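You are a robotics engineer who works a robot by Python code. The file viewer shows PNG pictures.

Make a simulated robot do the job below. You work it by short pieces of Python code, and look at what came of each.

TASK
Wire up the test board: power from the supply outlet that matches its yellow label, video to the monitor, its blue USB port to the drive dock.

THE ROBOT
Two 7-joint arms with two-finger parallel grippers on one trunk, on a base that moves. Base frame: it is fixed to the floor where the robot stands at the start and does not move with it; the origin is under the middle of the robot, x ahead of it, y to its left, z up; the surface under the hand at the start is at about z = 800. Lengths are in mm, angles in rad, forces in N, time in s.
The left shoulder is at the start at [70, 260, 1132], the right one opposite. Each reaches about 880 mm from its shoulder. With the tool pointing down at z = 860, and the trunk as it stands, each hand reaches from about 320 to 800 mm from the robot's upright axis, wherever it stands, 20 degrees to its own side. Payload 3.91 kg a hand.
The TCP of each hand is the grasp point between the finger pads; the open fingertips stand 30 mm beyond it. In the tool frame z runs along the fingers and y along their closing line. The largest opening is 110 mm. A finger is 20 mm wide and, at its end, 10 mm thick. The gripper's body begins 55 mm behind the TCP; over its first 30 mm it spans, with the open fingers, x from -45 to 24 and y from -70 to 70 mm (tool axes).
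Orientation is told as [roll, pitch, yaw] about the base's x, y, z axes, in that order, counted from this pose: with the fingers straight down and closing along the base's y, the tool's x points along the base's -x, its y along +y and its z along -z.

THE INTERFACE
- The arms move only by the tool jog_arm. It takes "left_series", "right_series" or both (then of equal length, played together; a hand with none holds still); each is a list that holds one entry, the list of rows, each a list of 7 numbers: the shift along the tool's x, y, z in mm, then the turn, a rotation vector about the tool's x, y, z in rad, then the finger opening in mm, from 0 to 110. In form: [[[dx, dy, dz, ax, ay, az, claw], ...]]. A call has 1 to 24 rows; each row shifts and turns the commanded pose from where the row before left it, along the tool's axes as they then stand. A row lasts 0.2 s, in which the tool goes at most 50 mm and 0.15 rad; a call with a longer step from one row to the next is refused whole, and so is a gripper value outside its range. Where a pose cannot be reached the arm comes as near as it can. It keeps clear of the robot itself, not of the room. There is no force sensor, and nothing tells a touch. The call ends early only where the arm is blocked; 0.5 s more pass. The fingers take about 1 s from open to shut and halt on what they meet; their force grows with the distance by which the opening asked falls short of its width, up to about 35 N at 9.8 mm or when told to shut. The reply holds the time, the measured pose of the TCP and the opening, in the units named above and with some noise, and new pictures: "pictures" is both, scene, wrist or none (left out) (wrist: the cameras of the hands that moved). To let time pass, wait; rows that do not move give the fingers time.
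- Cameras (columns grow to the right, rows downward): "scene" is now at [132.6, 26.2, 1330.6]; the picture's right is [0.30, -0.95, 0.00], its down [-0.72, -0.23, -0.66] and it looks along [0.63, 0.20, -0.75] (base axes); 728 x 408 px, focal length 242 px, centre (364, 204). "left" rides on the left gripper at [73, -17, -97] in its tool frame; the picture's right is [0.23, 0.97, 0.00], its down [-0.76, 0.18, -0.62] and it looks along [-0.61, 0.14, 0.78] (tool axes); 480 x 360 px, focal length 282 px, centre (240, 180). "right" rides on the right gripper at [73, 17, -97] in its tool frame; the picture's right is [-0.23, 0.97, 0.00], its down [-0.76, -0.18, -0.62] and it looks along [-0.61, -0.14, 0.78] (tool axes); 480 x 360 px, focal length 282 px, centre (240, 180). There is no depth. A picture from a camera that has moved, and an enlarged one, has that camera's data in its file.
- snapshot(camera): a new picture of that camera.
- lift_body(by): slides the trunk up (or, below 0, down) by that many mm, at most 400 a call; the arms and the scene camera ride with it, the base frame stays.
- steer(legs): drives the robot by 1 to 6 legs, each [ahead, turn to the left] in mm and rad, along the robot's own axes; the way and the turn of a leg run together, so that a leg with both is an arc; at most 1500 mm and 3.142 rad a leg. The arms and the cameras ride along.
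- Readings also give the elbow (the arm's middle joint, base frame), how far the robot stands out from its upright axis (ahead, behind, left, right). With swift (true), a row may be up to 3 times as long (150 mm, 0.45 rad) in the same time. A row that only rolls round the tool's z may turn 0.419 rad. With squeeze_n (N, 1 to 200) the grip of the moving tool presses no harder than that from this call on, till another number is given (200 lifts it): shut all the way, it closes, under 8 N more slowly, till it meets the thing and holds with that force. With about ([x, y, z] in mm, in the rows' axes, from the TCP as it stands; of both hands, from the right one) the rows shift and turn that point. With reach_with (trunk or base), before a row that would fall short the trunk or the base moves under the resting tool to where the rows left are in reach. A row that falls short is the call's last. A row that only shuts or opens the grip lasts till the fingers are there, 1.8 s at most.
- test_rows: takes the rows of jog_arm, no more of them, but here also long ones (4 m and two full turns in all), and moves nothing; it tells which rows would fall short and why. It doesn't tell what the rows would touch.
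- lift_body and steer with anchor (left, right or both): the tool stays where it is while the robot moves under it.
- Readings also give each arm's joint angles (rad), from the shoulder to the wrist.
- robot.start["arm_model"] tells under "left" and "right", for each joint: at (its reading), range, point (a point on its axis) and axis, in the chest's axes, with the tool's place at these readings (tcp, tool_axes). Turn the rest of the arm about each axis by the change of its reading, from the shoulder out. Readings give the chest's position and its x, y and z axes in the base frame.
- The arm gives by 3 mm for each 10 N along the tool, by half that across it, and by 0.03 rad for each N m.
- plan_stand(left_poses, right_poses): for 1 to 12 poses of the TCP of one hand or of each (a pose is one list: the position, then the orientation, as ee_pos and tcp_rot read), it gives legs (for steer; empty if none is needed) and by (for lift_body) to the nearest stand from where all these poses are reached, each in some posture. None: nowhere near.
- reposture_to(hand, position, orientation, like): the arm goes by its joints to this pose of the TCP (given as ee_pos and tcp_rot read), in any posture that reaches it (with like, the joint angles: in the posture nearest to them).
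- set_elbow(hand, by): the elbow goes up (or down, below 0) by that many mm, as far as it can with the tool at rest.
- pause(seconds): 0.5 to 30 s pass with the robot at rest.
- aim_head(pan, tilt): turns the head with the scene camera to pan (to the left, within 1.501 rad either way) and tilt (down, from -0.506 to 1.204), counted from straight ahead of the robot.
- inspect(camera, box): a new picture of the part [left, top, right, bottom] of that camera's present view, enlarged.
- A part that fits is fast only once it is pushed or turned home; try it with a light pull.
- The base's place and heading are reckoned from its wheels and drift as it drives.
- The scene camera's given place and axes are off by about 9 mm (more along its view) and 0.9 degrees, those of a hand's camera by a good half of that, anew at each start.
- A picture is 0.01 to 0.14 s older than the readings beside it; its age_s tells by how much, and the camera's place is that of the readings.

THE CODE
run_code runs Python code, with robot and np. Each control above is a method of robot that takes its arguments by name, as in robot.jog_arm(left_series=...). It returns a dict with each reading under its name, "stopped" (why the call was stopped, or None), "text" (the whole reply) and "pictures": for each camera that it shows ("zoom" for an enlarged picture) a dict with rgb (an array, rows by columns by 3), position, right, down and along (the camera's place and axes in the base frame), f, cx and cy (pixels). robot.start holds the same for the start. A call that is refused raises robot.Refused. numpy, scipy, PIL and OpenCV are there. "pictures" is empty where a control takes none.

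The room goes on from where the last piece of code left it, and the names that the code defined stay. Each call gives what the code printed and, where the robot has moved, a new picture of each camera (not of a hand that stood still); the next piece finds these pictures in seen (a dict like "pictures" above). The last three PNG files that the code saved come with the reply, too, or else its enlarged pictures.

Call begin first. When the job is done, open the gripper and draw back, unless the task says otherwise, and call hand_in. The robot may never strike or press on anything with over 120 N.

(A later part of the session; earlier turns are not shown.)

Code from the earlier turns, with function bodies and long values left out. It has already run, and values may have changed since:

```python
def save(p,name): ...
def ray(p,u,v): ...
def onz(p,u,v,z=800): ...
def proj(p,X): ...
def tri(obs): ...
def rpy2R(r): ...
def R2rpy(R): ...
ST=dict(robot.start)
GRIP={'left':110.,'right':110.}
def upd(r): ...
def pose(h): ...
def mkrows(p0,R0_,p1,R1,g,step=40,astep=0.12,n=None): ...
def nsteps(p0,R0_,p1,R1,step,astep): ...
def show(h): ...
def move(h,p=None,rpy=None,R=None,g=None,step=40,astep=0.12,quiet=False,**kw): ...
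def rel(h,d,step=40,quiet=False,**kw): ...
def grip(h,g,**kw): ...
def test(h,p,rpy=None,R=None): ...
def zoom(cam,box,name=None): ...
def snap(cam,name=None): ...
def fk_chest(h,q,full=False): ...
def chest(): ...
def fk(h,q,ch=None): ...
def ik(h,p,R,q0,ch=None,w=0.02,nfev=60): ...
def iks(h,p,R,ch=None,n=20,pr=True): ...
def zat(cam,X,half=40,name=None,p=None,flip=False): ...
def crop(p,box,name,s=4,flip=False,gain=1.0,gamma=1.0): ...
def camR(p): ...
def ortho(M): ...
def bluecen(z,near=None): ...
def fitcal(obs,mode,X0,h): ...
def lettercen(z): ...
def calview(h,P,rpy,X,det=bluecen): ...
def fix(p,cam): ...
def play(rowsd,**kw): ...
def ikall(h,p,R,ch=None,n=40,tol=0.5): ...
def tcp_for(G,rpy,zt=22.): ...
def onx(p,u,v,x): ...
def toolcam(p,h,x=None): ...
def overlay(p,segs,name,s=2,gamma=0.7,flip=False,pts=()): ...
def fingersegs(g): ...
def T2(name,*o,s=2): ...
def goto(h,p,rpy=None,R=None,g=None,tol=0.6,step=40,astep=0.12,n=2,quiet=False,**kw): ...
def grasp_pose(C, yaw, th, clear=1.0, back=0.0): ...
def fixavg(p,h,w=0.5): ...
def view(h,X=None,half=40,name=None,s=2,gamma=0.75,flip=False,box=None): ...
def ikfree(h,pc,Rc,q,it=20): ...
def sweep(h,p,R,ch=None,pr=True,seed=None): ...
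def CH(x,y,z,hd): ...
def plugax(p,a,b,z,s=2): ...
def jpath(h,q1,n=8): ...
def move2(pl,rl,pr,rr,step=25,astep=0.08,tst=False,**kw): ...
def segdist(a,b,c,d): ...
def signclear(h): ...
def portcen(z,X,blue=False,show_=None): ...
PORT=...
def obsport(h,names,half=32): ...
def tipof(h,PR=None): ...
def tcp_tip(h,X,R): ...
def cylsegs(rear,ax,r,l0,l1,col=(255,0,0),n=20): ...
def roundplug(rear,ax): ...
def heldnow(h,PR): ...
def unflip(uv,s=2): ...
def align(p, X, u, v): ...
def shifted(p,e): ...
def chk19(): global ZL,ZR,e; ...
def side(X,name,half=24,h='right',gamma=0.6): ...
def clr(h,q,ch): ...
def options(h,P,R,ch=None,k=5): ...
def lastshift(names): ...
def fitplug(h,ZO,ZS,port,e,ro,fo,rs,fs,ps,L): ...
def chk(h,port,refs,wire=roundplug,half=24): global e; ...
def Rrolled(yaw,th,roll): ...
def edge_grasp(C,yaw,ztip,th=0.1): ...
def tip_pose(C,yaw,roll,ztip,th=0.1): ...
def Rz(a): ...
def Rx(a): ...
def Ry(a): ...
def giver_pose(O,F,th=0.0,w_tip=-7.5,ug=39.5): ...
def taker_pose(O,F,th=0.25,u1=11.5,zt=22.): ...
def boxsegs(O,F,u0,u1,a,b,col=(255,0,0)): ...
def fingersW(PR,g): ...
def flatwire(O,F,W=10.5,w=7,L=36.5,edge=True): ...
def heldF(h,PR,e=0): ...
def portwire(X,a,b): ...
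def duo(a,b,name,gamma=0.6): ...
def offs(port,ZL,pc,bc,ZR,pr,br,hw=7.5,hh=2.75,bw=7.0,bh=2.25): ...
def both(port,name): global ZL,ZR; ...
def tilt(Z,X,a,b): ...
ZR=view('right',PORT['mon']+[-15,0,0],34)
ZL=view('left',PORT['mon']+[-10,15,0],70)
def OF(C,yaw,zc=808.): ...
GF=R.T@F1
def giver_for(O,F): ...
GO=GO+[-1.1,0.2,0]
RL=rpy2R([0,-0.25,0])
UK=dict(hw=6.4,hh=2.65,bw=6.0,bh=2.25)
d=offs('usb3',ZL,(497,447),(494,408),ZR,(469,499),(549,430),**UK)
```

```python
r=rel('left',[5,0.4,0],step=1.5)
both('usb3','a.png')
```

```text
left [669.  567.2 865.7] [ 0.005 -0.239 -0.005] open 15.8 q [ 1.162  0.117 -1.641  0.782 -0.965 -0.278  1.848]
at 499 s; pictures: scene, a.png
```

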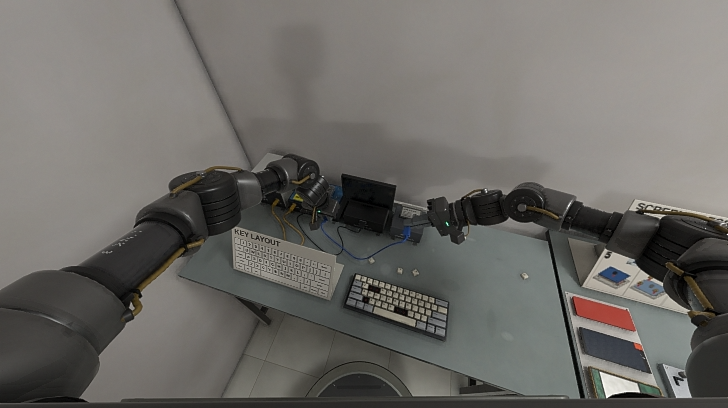

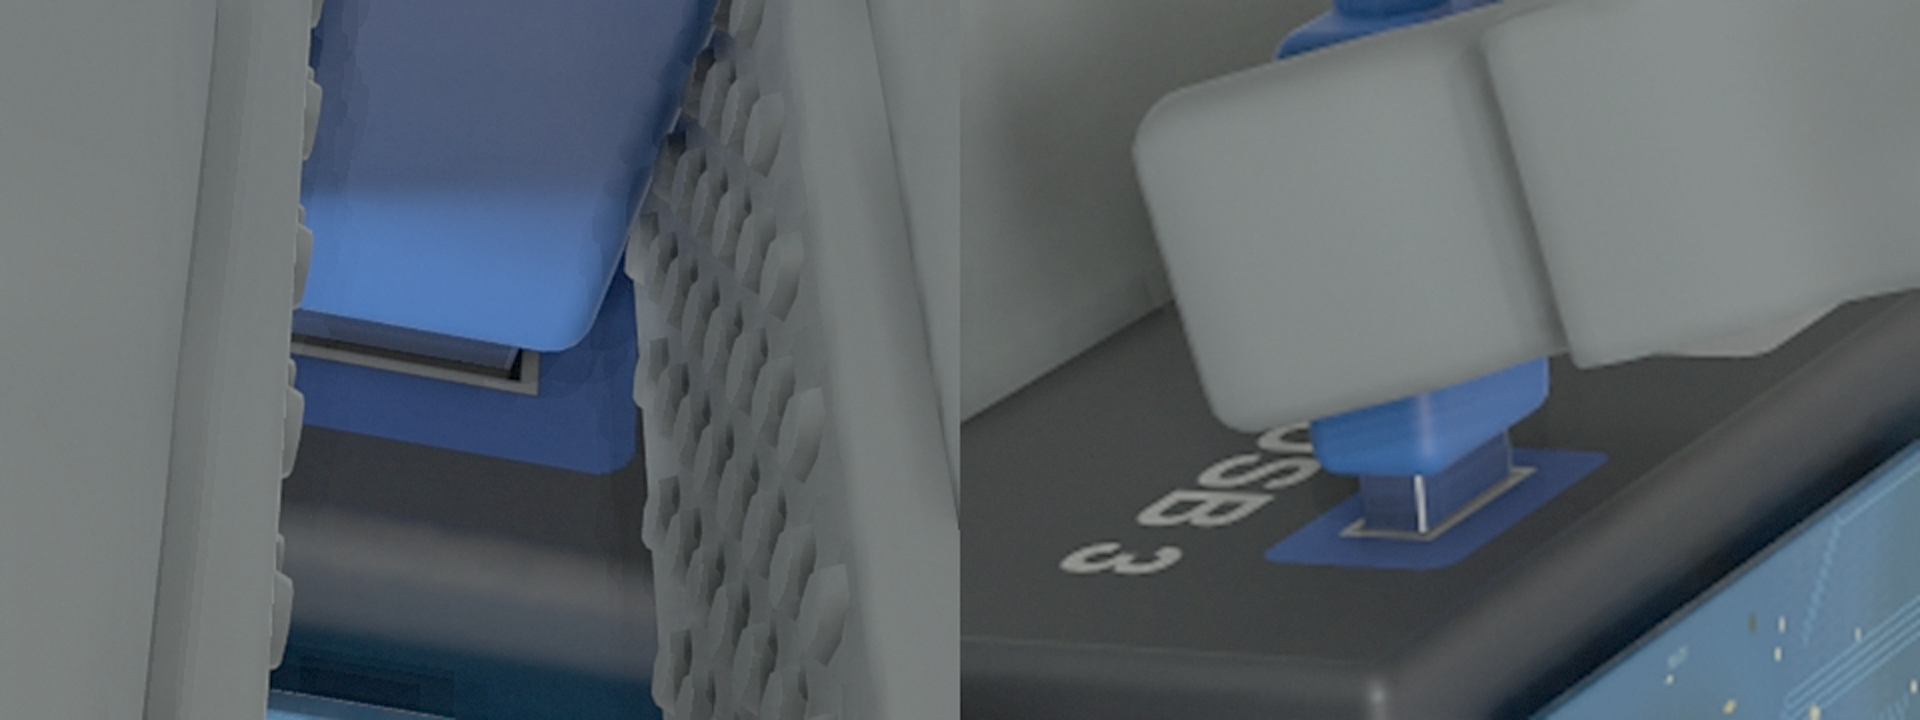

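```python
r=rel('left',[5,0.2,0],step=1.5)
both('usb3','a.png')
```

```text
left [673.  566.5 865.9] [ 0.001 -0.236 -0.004] open 15.8 q [ 1.164  0.096 -1.642  0.733 -0.963 -0.255  1.829]
at 500 s; pictures: scene, left, a.png
```

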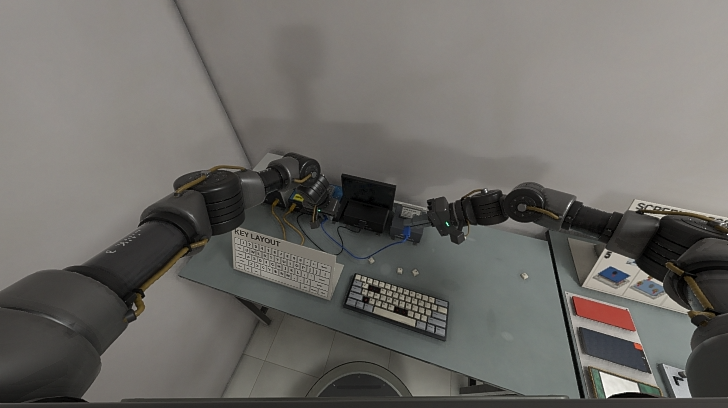

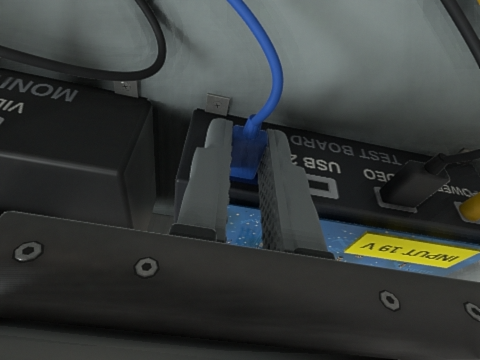

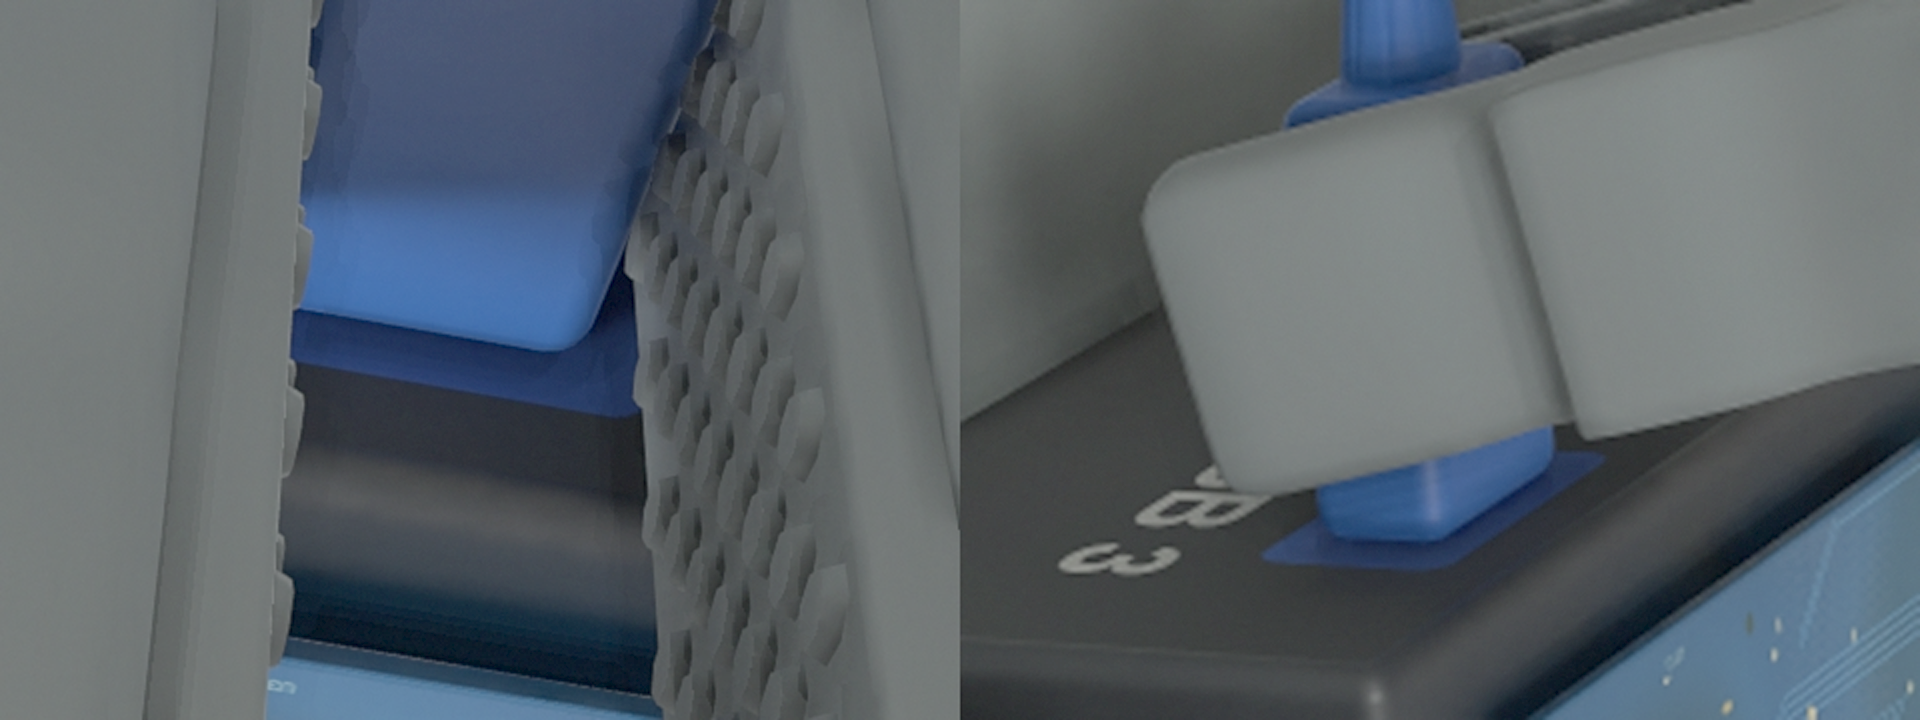

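```python
r=rel('left',[2.5,0,0],step=1.25)
both('usb3','a.png')
```

```text
left [673.1 566.4 866. ] [ 0.003 -0.232 -0.002] open 15.8 q [ 1.166  0.086 -1.644  0.714 -0.969 -0.248  1.822]
at 501 s; pictures: scene, a.png
```

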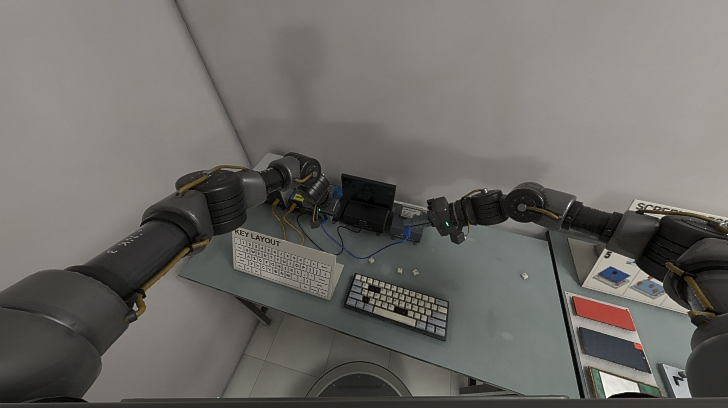

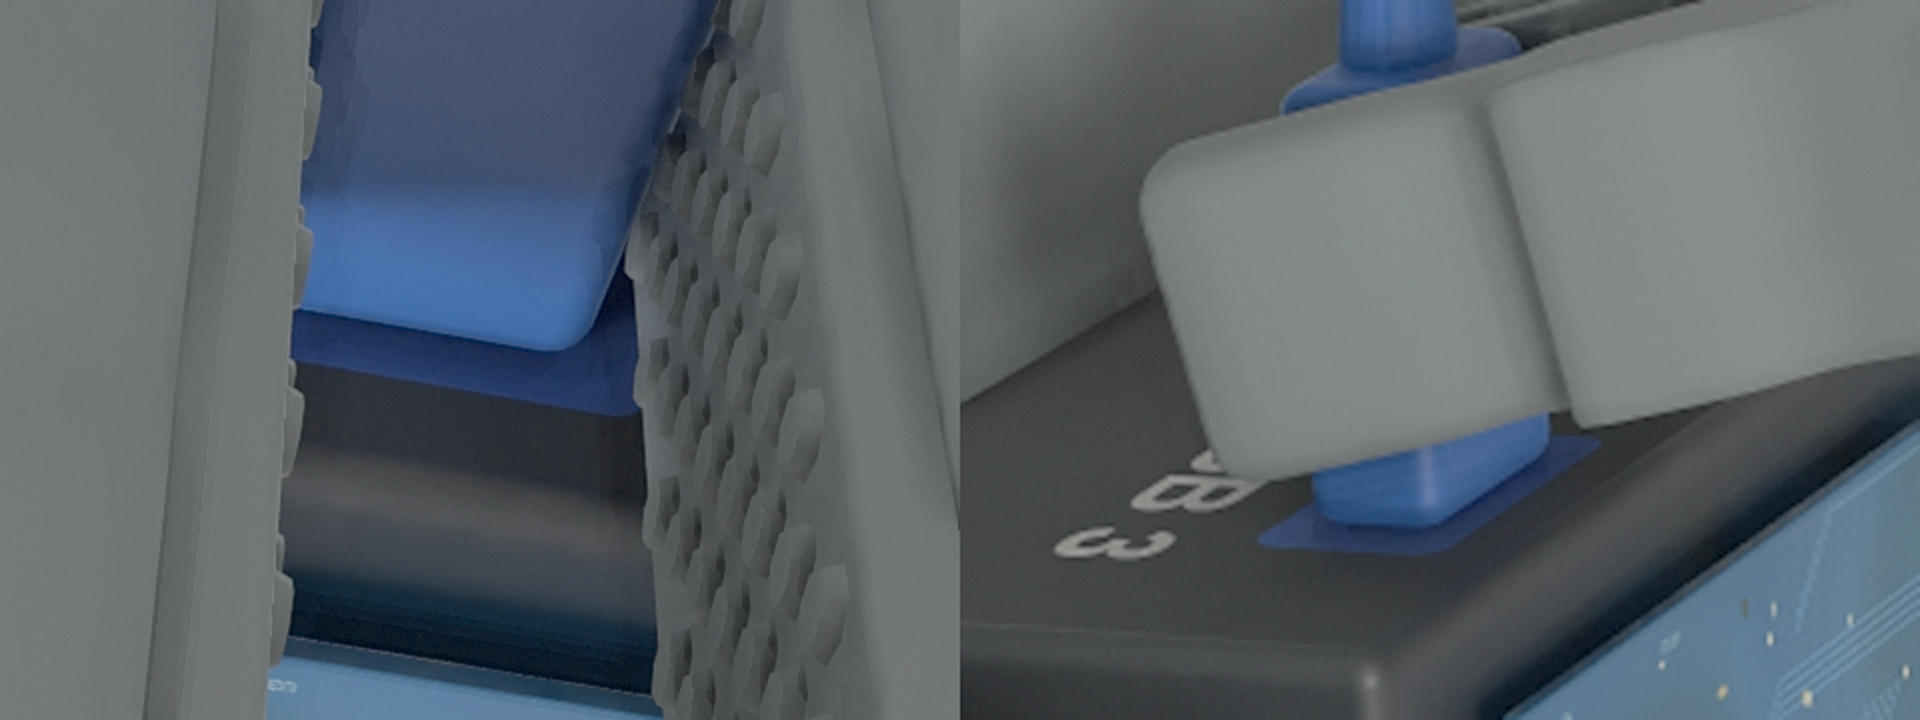

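```python
r=rel('left',[-7.5,0,0],step=2.5)
r=rel('left',[-1.5,0,0],step=1.5)
both('usb3','a.png')
```

```text
left [672.9 566.3 865.8] [ 0.006 -0.242 -0.001] open 15.8 q [ 1.162  0.106 -1.637  0.763 -0.963 -0.274  1.841]
left [672.8 566.4 865.7] [ 0.005 -0.244  0.002] open 15.8 q [ 1.161  0.115 -1.635  0.782 -0.96  -0.284  1.847]
at 502 s; pictures: scene, a.png
```

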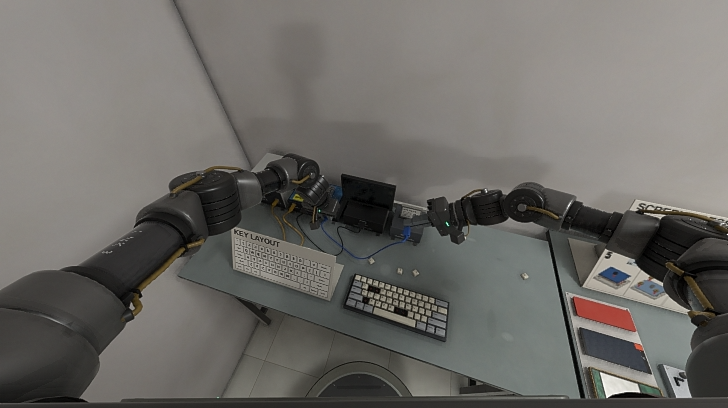

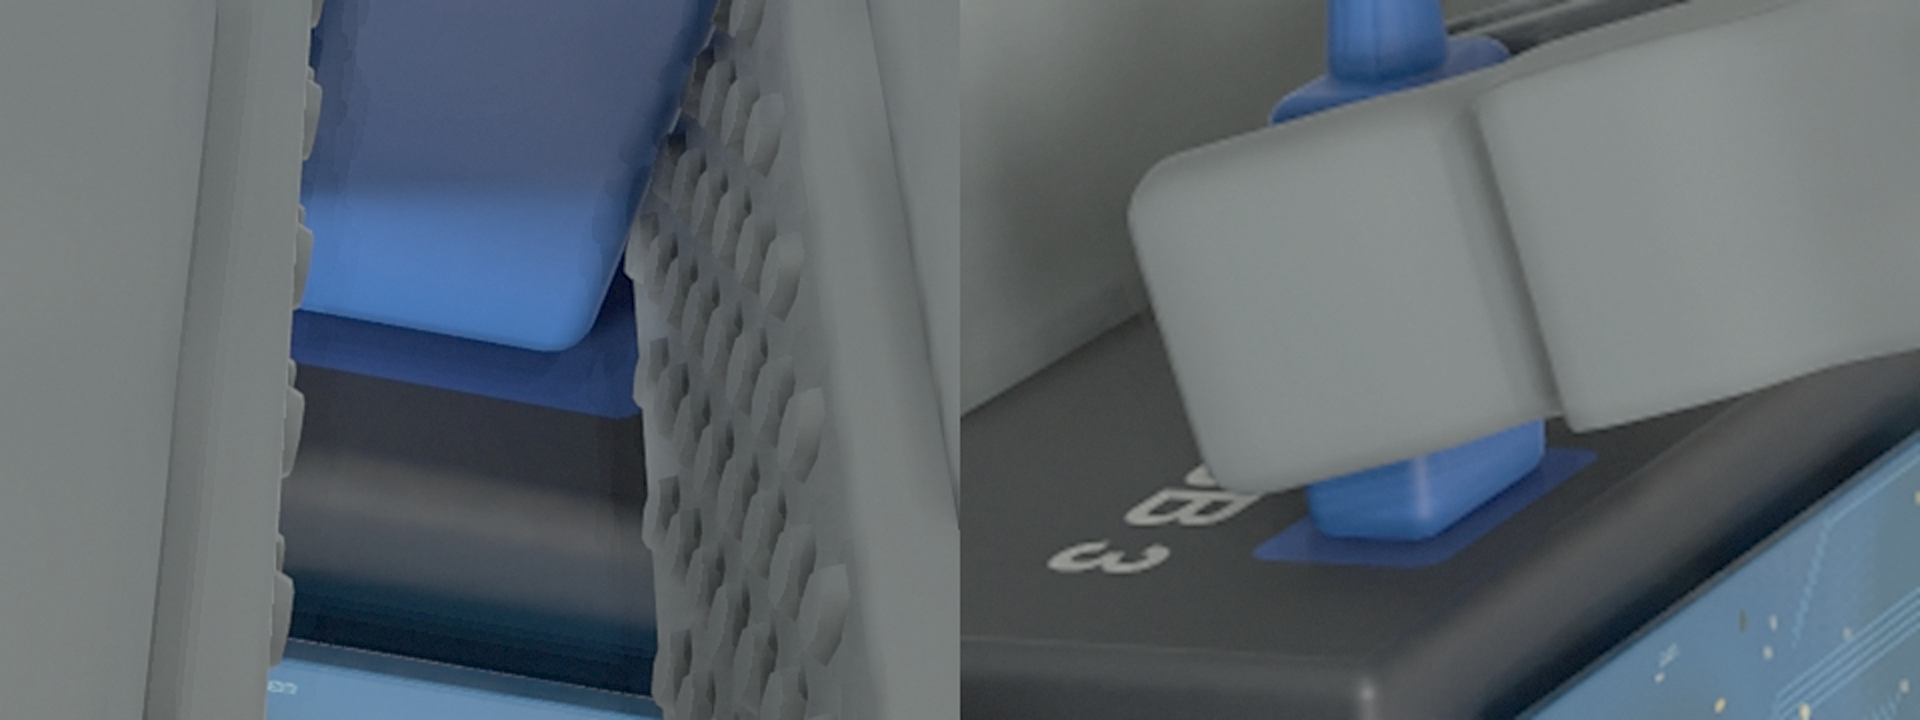

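```python
r=rel('left',[1.0,0,0],step=1.5)
r=grip('left',26)
r=rel('left',[-4,0,24],step=8);r=rel('left',[-15,0,55],step=20)
both('usb3','a.png')
SV=view('scene',[570,400,830],100,'s.png')
b=view('left',name='b.png')
```

```text
left [672.8 566.4 865.7] [ 0.003 -0.244  0.002] open 15.8 q [ 1.161  0.113 -1.635  0.771 -0.958 -0.279  1.841]
left [674.9 567.4 866. ] [ 0.003 -0.244  0.002] open 26.0 q [ 1.162  0.11  -1.635  0.764 -0.958 -0.276  1.84 ]
left [669.4 567.6 890.8] [ 0.003 -0.246  0.002] open 26.0 q [ 1.204  0.157 -1.646  0.897 -1.005 -0.295  1.929]
left [653.8 565.4 945.7] [ 0.003 -0.246  0.002] open 26.0 q [ 1.265  0.244 -1.573  1.136 -1.154 -0.365  2.068]
at 505 s; pictures: scene, left, a.png, s.png, b.png
```

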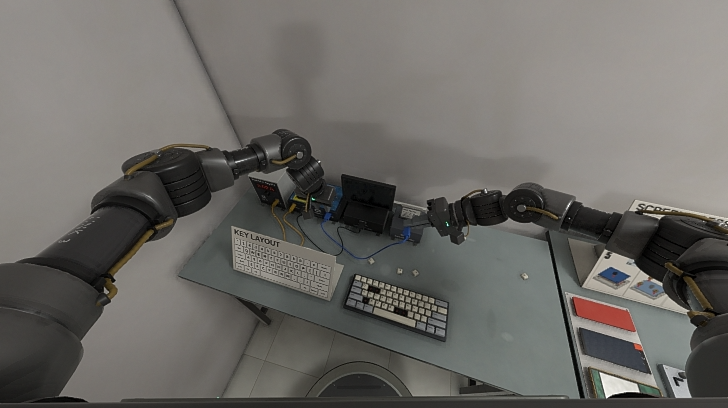

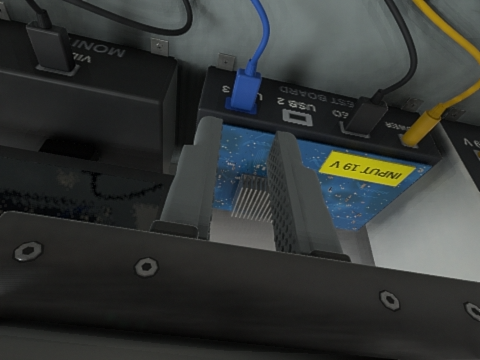

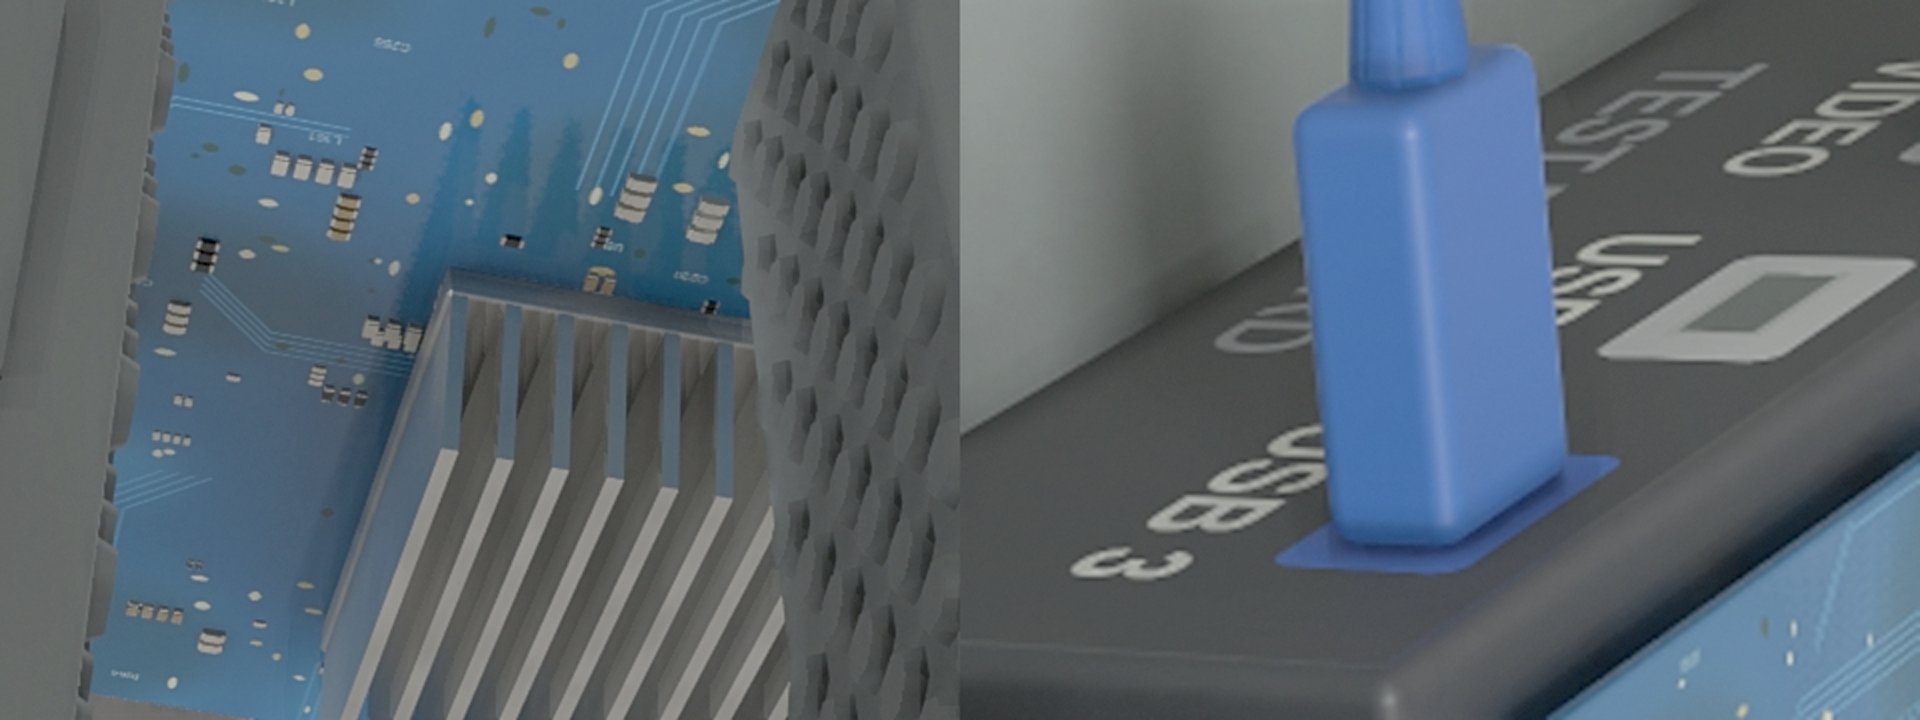

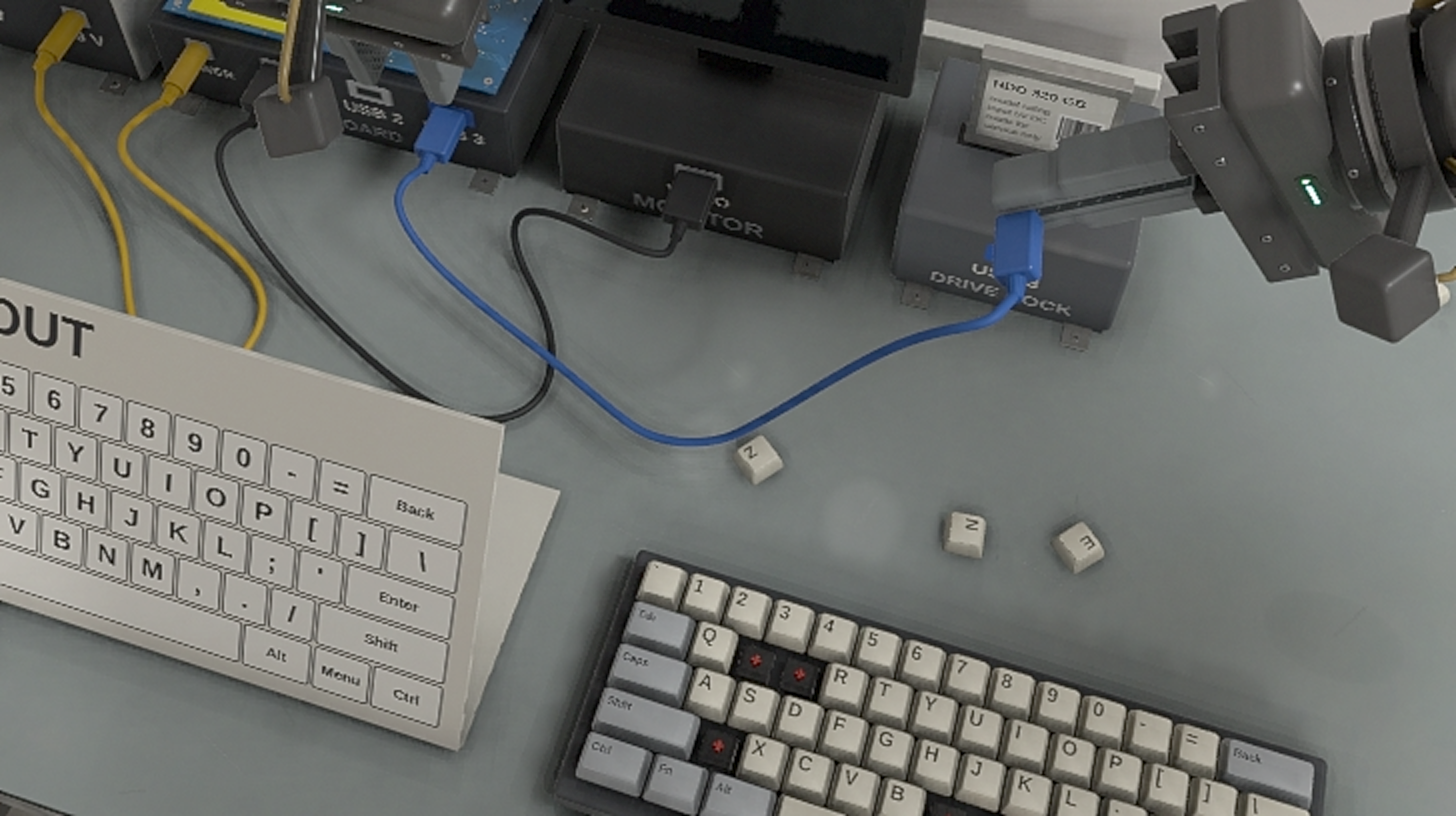

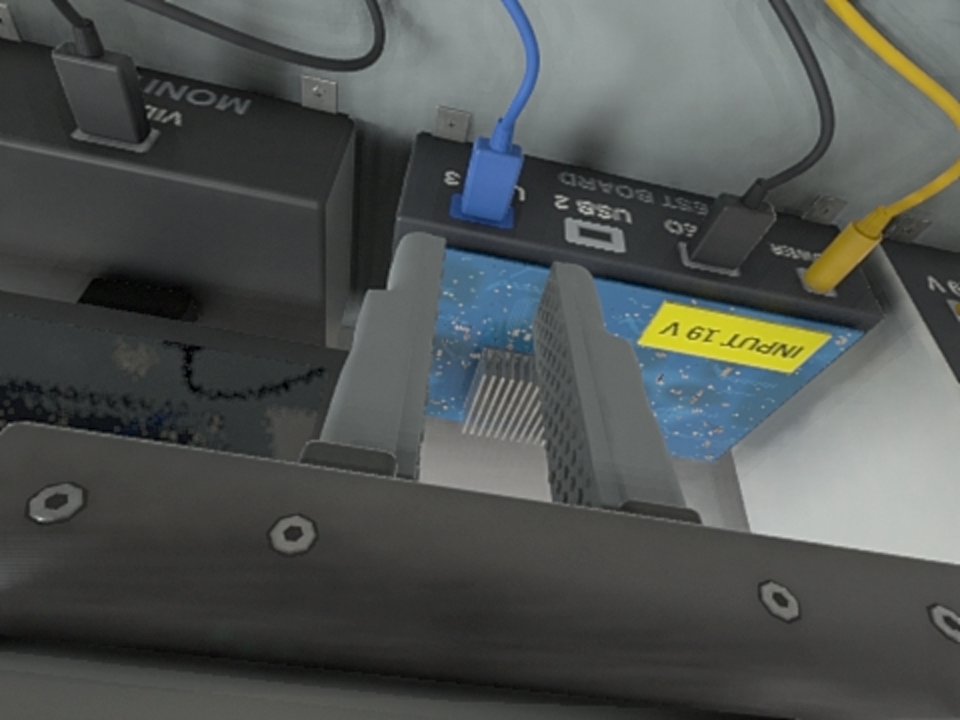

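```python
P,R=pose('right');print('O now',P+R@GO)
for hd in (0.3,0.15,0.0,-0.1):
    print('hd',hd)
    ch=CH(91,259,1400,hd)
    F=Rz(0.1)@Rx(0.785);O=np.array([600,290,985.])
    sweep('right',*giver_for(O,F),ch);sweep('left',*taker_pose(O,F,0.25,11),ch)
    ch=CH(91,259,1360,hd)
    sweep('left',tcp_tip('left',PORT['dock']+[12,0,0],RL),RL,ch)
    sweep('right',[630,30,960],Rrolled(0.15,0,1.0),ch)
```

```text
O now [590.767 279.016 990.127]
hd 0.3
    q3 -0.42..-2.49 q7 2.2..2.9 m0.58
    q3 -0.12..-2.40 q7 1.6..3.0 m0.60
    
    q3 -0.32..-2.52 q7 1.7..2.5 m0.90
hd 0.15
    q3 -0.52..-2.50 q7 2.0..3.0 m0.61
    q3 -0.26..-2.49 q7 1.9..3.0 m0.67
    q3 -0.59..-2.28 q7 0.2..2.7 m0.17
    q3 -0.69..-2.50 q7 1.7..2.6 m0.86
hd 0.0
    q3 -0.58..-2.42 q7 1.9..2.9 m0.64
    q3 -0.20..-2.49 q7 2.0..2.9 m0.65
    q3 -0.43..-2.36 q7 -0.4..3.0 m0.37
    q3 -0.97..-2.51 q7 1.6..2.7 m0.79
hd -0.1
    q3 -0.55..-2.43 q7 1.7..3.0 m0.53
    q3 -0.17..-2.50 q7 2.1..2.9 m0.63
    q3 -0.27..-2.26 q7 -0.7..3.0 m0.40
    q3 -1.19..-2.52 q7 1.5..2.8 m0.75
at 505 s; pictures: none, as the robot has not moved
```

```python
GRIP['left']=40.
r=move('left',[610,500,1010],rpy=[-0.3,-0.3,0.05],step=25);signclear('left')
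r=upd(robot.steer(legs=[[0,-0.33]],anchor='both'));print(r['stopped'],ST['robot x, y, heading'],ST['stands out'],ST['chest position'])
r=upd(robot.lift_body(by=1400-ST['chest position'][2],anchor='both'));print(ST['chest position']);show('left');show('right')
SV=view('scene',[580,400,850],100,'s.png')
```

```text
left [ 611.8  504.6 1010.4] [-0.302 -0.301  0.045] open 39.7 q [ 1.241  0.407 -1.415  1.56  -1.145 -0.298  2.264]
left sign clearance: forearm 190 camera 120
None [89.5, 258.6, -0.019] [629.0, 284.0, 607.0, 428.0] [89.8, 259.1, 1367.2]
[90.7, 259.3, 1397.9]
left [ 609.9  506.4 1008.3] [-0.301 -0.299  0.046] open 39.7 q [ 1.073  0.869 -1.365  1.883 -1.042 -0.414  2.388]
right [ 632.8  268.3 1000.9] [1.004 0.002 0.152] open 3.4 q [ 1.129  0.314 -1.597  1.21  -0.628  0.464  2.295]
at 511 s; pictures: scene, right, left, s.png
```

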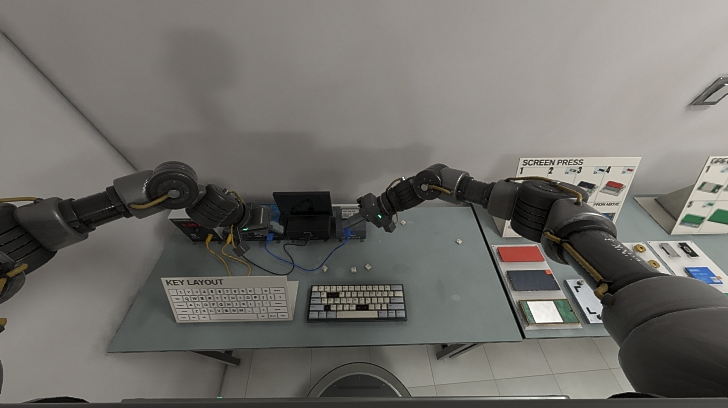

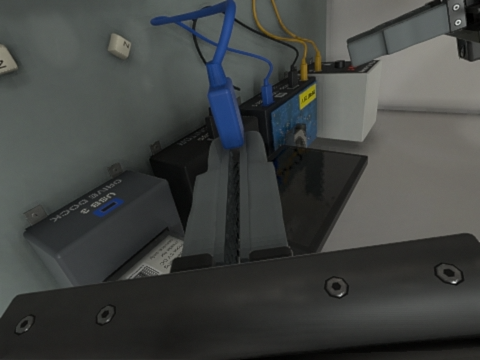

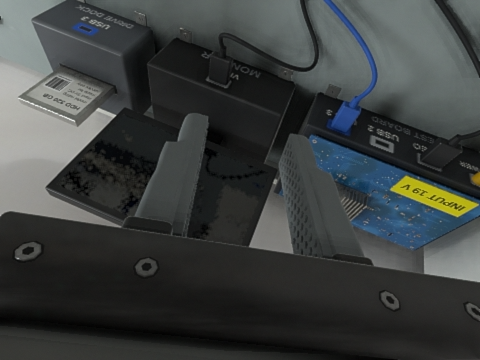

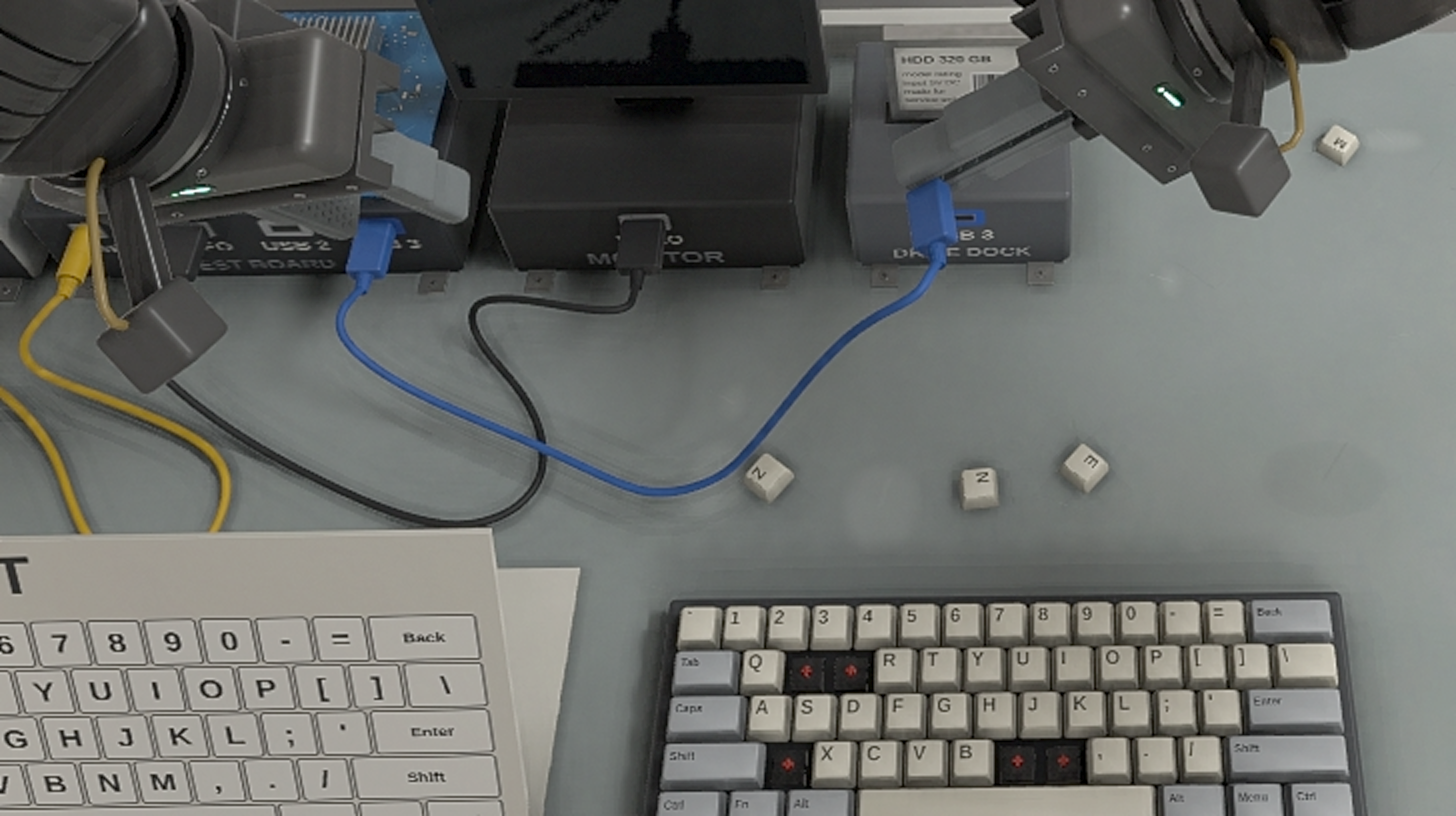

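```python
rv=view('right');print(tri([(SV,680/2,491/2),(rv,154,22)]))
OH=np.array([598,282,988.]);FH=Rz(0.08)@Rx(0.785)
PGh,RGh=giver_for(OH,FH)
r=goto('right',PGh,R=RGh,step=15,astep=0.06)
P,R=pose('right');On,Fn=P+R@GO,R@GF
PT,RT=taker_pose(On+Fn@[0.7,0,0],Fn,0.25,11)
r=goto('left',PT-60*RT[:,2],R=RT,step=25,astep=0.08,g=36)
Z=view('left',OH+FH@[18,0,0],40)
overlay(Z,flatwire(On,Fn,9,6,37)+fingersW((PT,RT),30),'a.png')
```

```text
(array([563.846, 427.473, 795.038]), [array([0.796, 1.448]), array([1.257, 1.07 ])])
right [ 639.4  269.1 1005.1] [0.79  0.002 0.073] open 3.4 q [ 1.197  0.293 -1.609  1.297 -0.733  0.225  2.428]
left [ 585.1  336.6 1044.4] [-0.801 -0.176  0.255] open 35.8 q [ 0.899  0.698 -1.236  1.969 -0.75  -0.394  2.559]
at 517 s; pictures: scene, right, left, a.png
```

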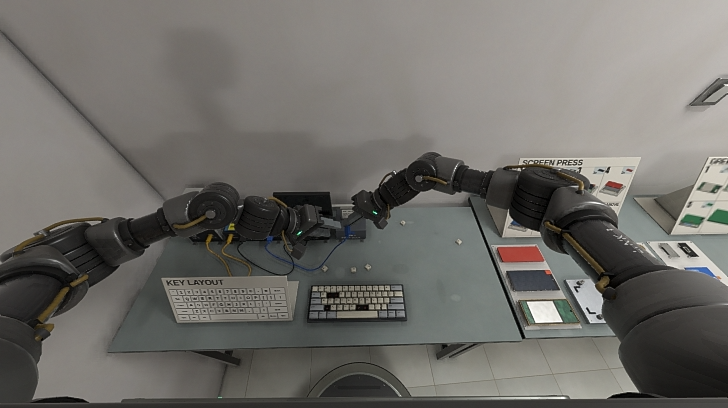

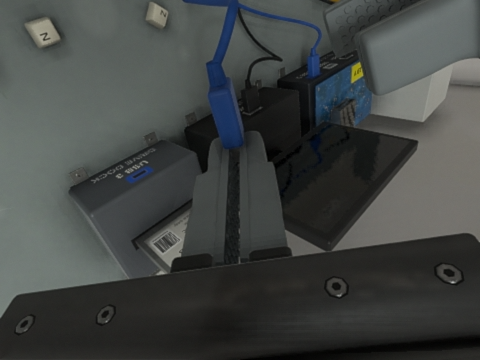

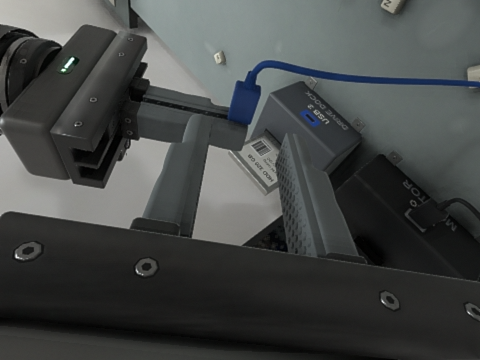

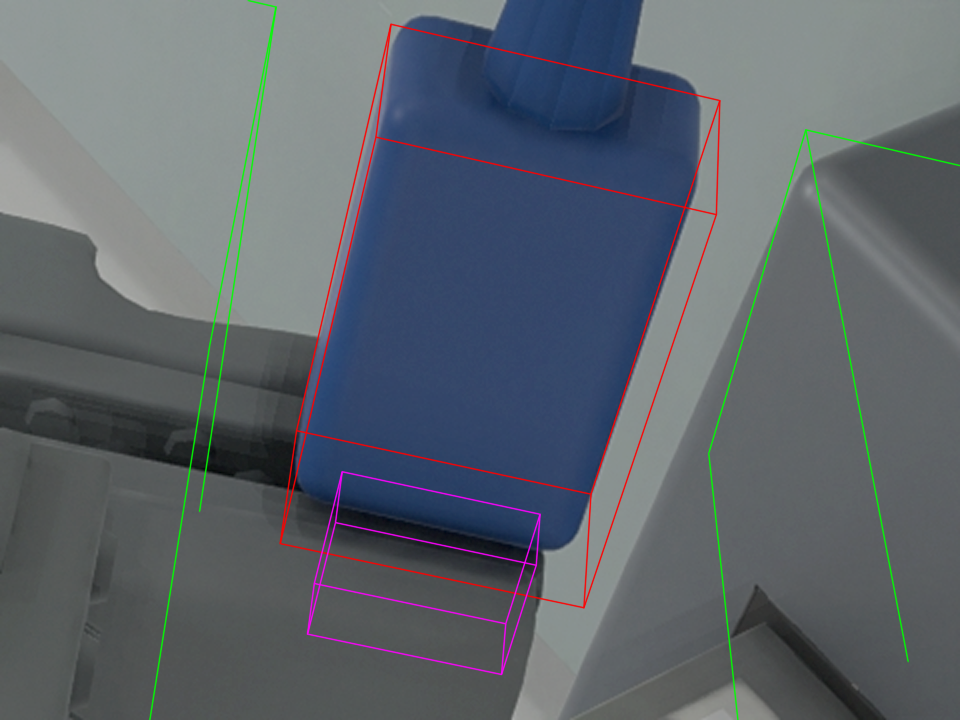

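```python
r=goto('left',PT-25*RT[:,2],R=RT,step=15,g=32)
Z=view('left',OH+FH@[18,0,0],45)
overlay(Z,flatwire(On,Fn,9,6,37)+fingersW(Z['tcp'],32),'a.png')
Z2=view('right',OH+FH@[12,6,0],70)
overlay(Z2,flatwire(On,Fn,9,6,37)+fingersW(Z['tcp'],32),'c.png')
```

```text
left [ 597.   314.1 1021.5] [-0.791 -0.177  0.254] open 31.7 q [ 0.894  0.625 -1.278  1.873 -0.705 -0.407  2.508]
at 519 s; pictures: scene, left, a.png, c.png
```

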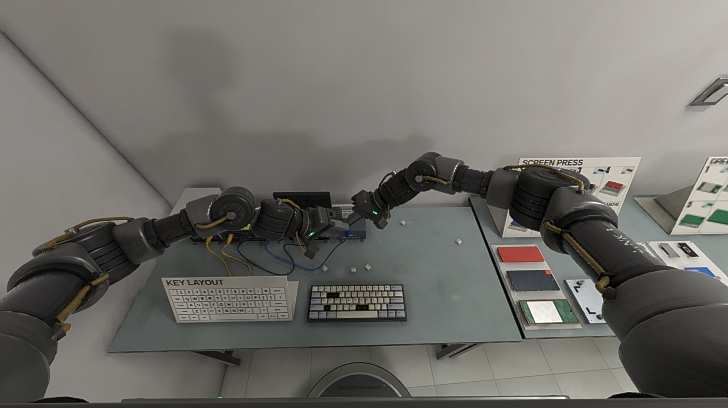

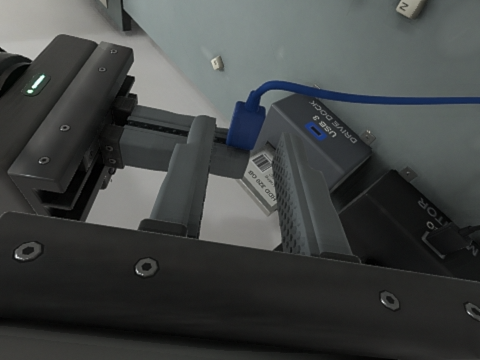

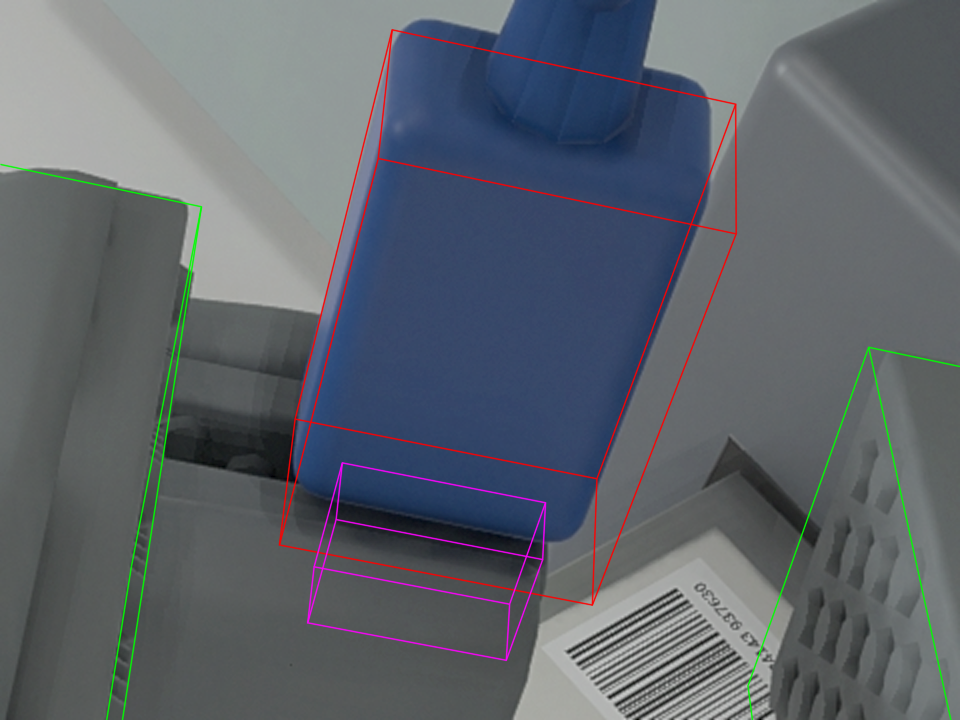

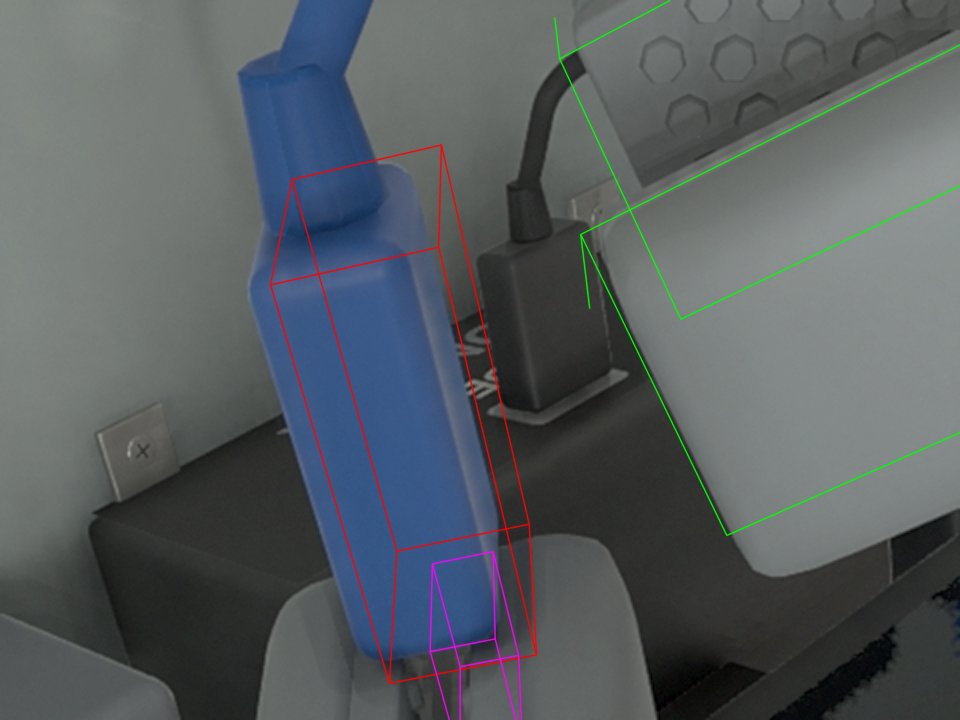

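```python
PT2=PT+RT@[2.5,-0.8,1.9]
r=goto('left',PT2,R=RT,step=10,g=28)
Z=view('left',box=[190,100,290,190],name='a.png')
Z2=view('right',OH+FH@[12,0,0],60,'c.png')
```

```text
left [ 601.6  295.3 1003.4] [-0.8   -0.173  0.258] open 28.1 q [ 0.867  0.565 -1.285  1.796 -0.667 -0.407  2.454]
at 521 s; pictures: scene, left, a.png, c.png
```

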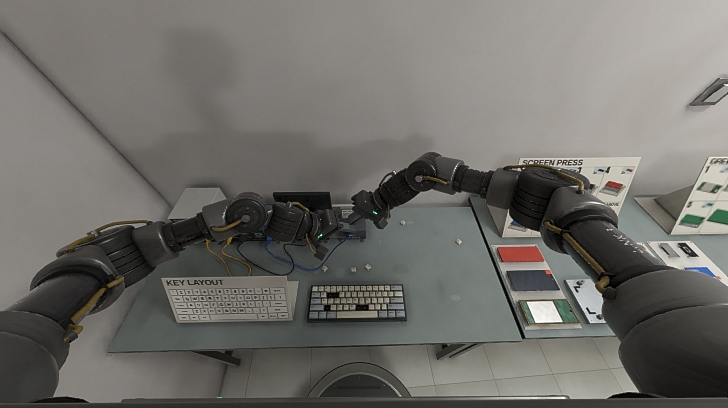

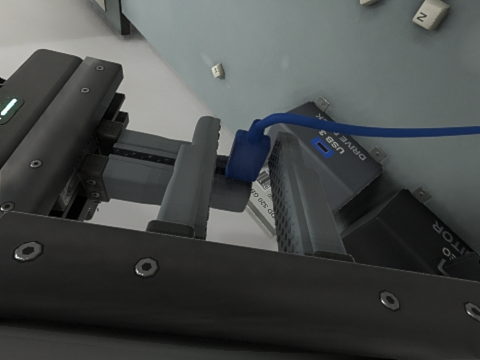

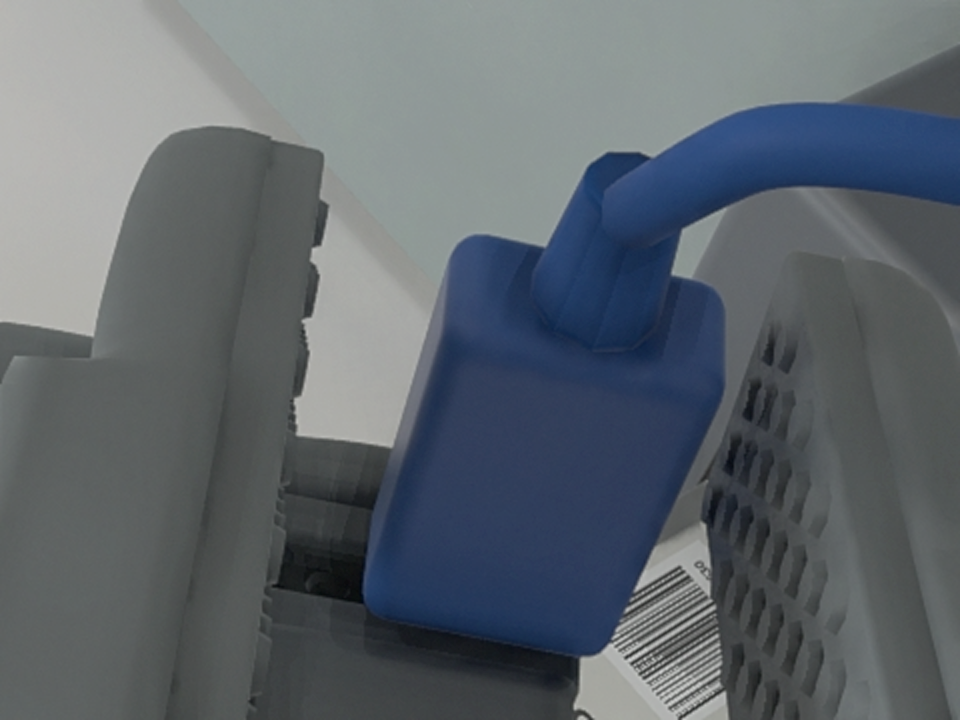

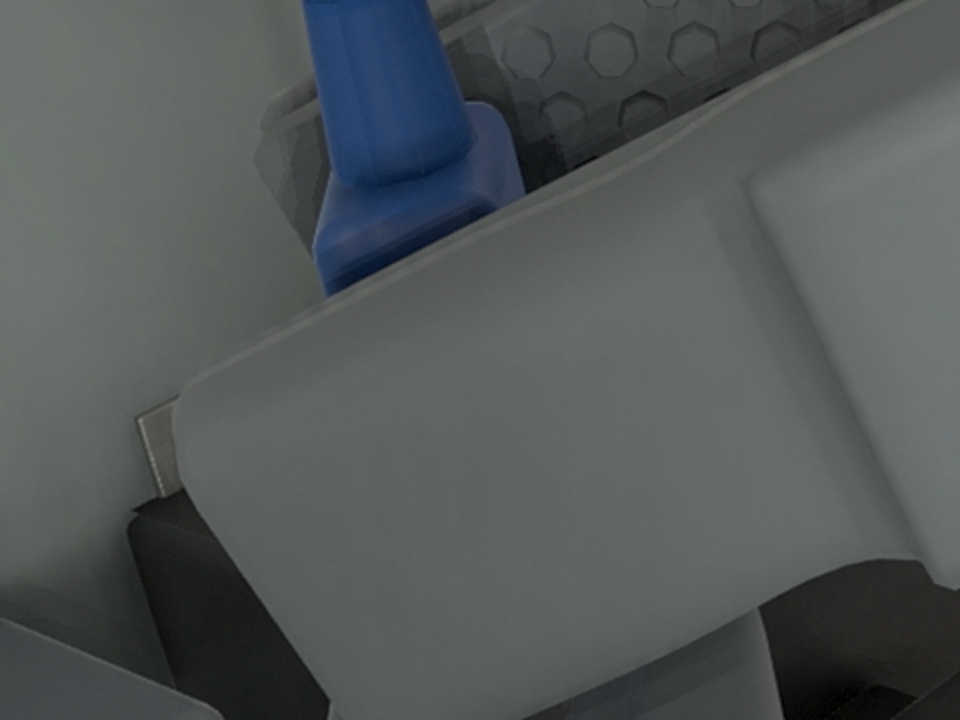

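```python
r=play({'left':[[-0.5,1.3,-0.6,0,0,0,28]]})
r=grip('left',0)
r=grip('right',16)
r=rel('right',FH@[4,0,25],step=10);r=rel('right',FH@[0,0,45],step=20)
Z=view('left',box=[190,110,290,200]);Oh,Fh=heldF('left',Z['tcp'])
overlay(Z,flatwire(Oh,Fh,9,6,36,False),'b.png')
Z2=view('right',Oh+Fh@[20,0,0],45)
overlay(Z2,flatwire(Oh,Fh,9,6,36,False)+fingersW(Z['tcp'],18),'c.png')
SV=view('scene',[580,400,850],100,'s.png')
```

```text
left [ 603.3  297.5 1002. ] [-0.8   -0.173  0.258] open 15.8 q [ 0.866  0.567 -1.285  1.792 -0.665 -0.401  2.45 ]
right [ 639.4  268.5 1003.7] [0.79  0.004 0.073] open 16.1 q [ 1.196  0.291 -1.611  1.29  -0.731  0.229  2.423]
right [ 644.2  250.4 1021.5] [0.788 0.002 0.073] open 16.1 q [ 1.223  0.335 -1.592  1.332 -0.761  0.243  2.433]
right [ 645.2  218.5 1054.6] [0.79  0.002 0.073] open 16.1 q [ 1.281  0.422 -1.588  1.422 -0.785  0.272  2.47 ]
at 525 s; pictures: scene, right, left, b.png, c.png, s.png
```

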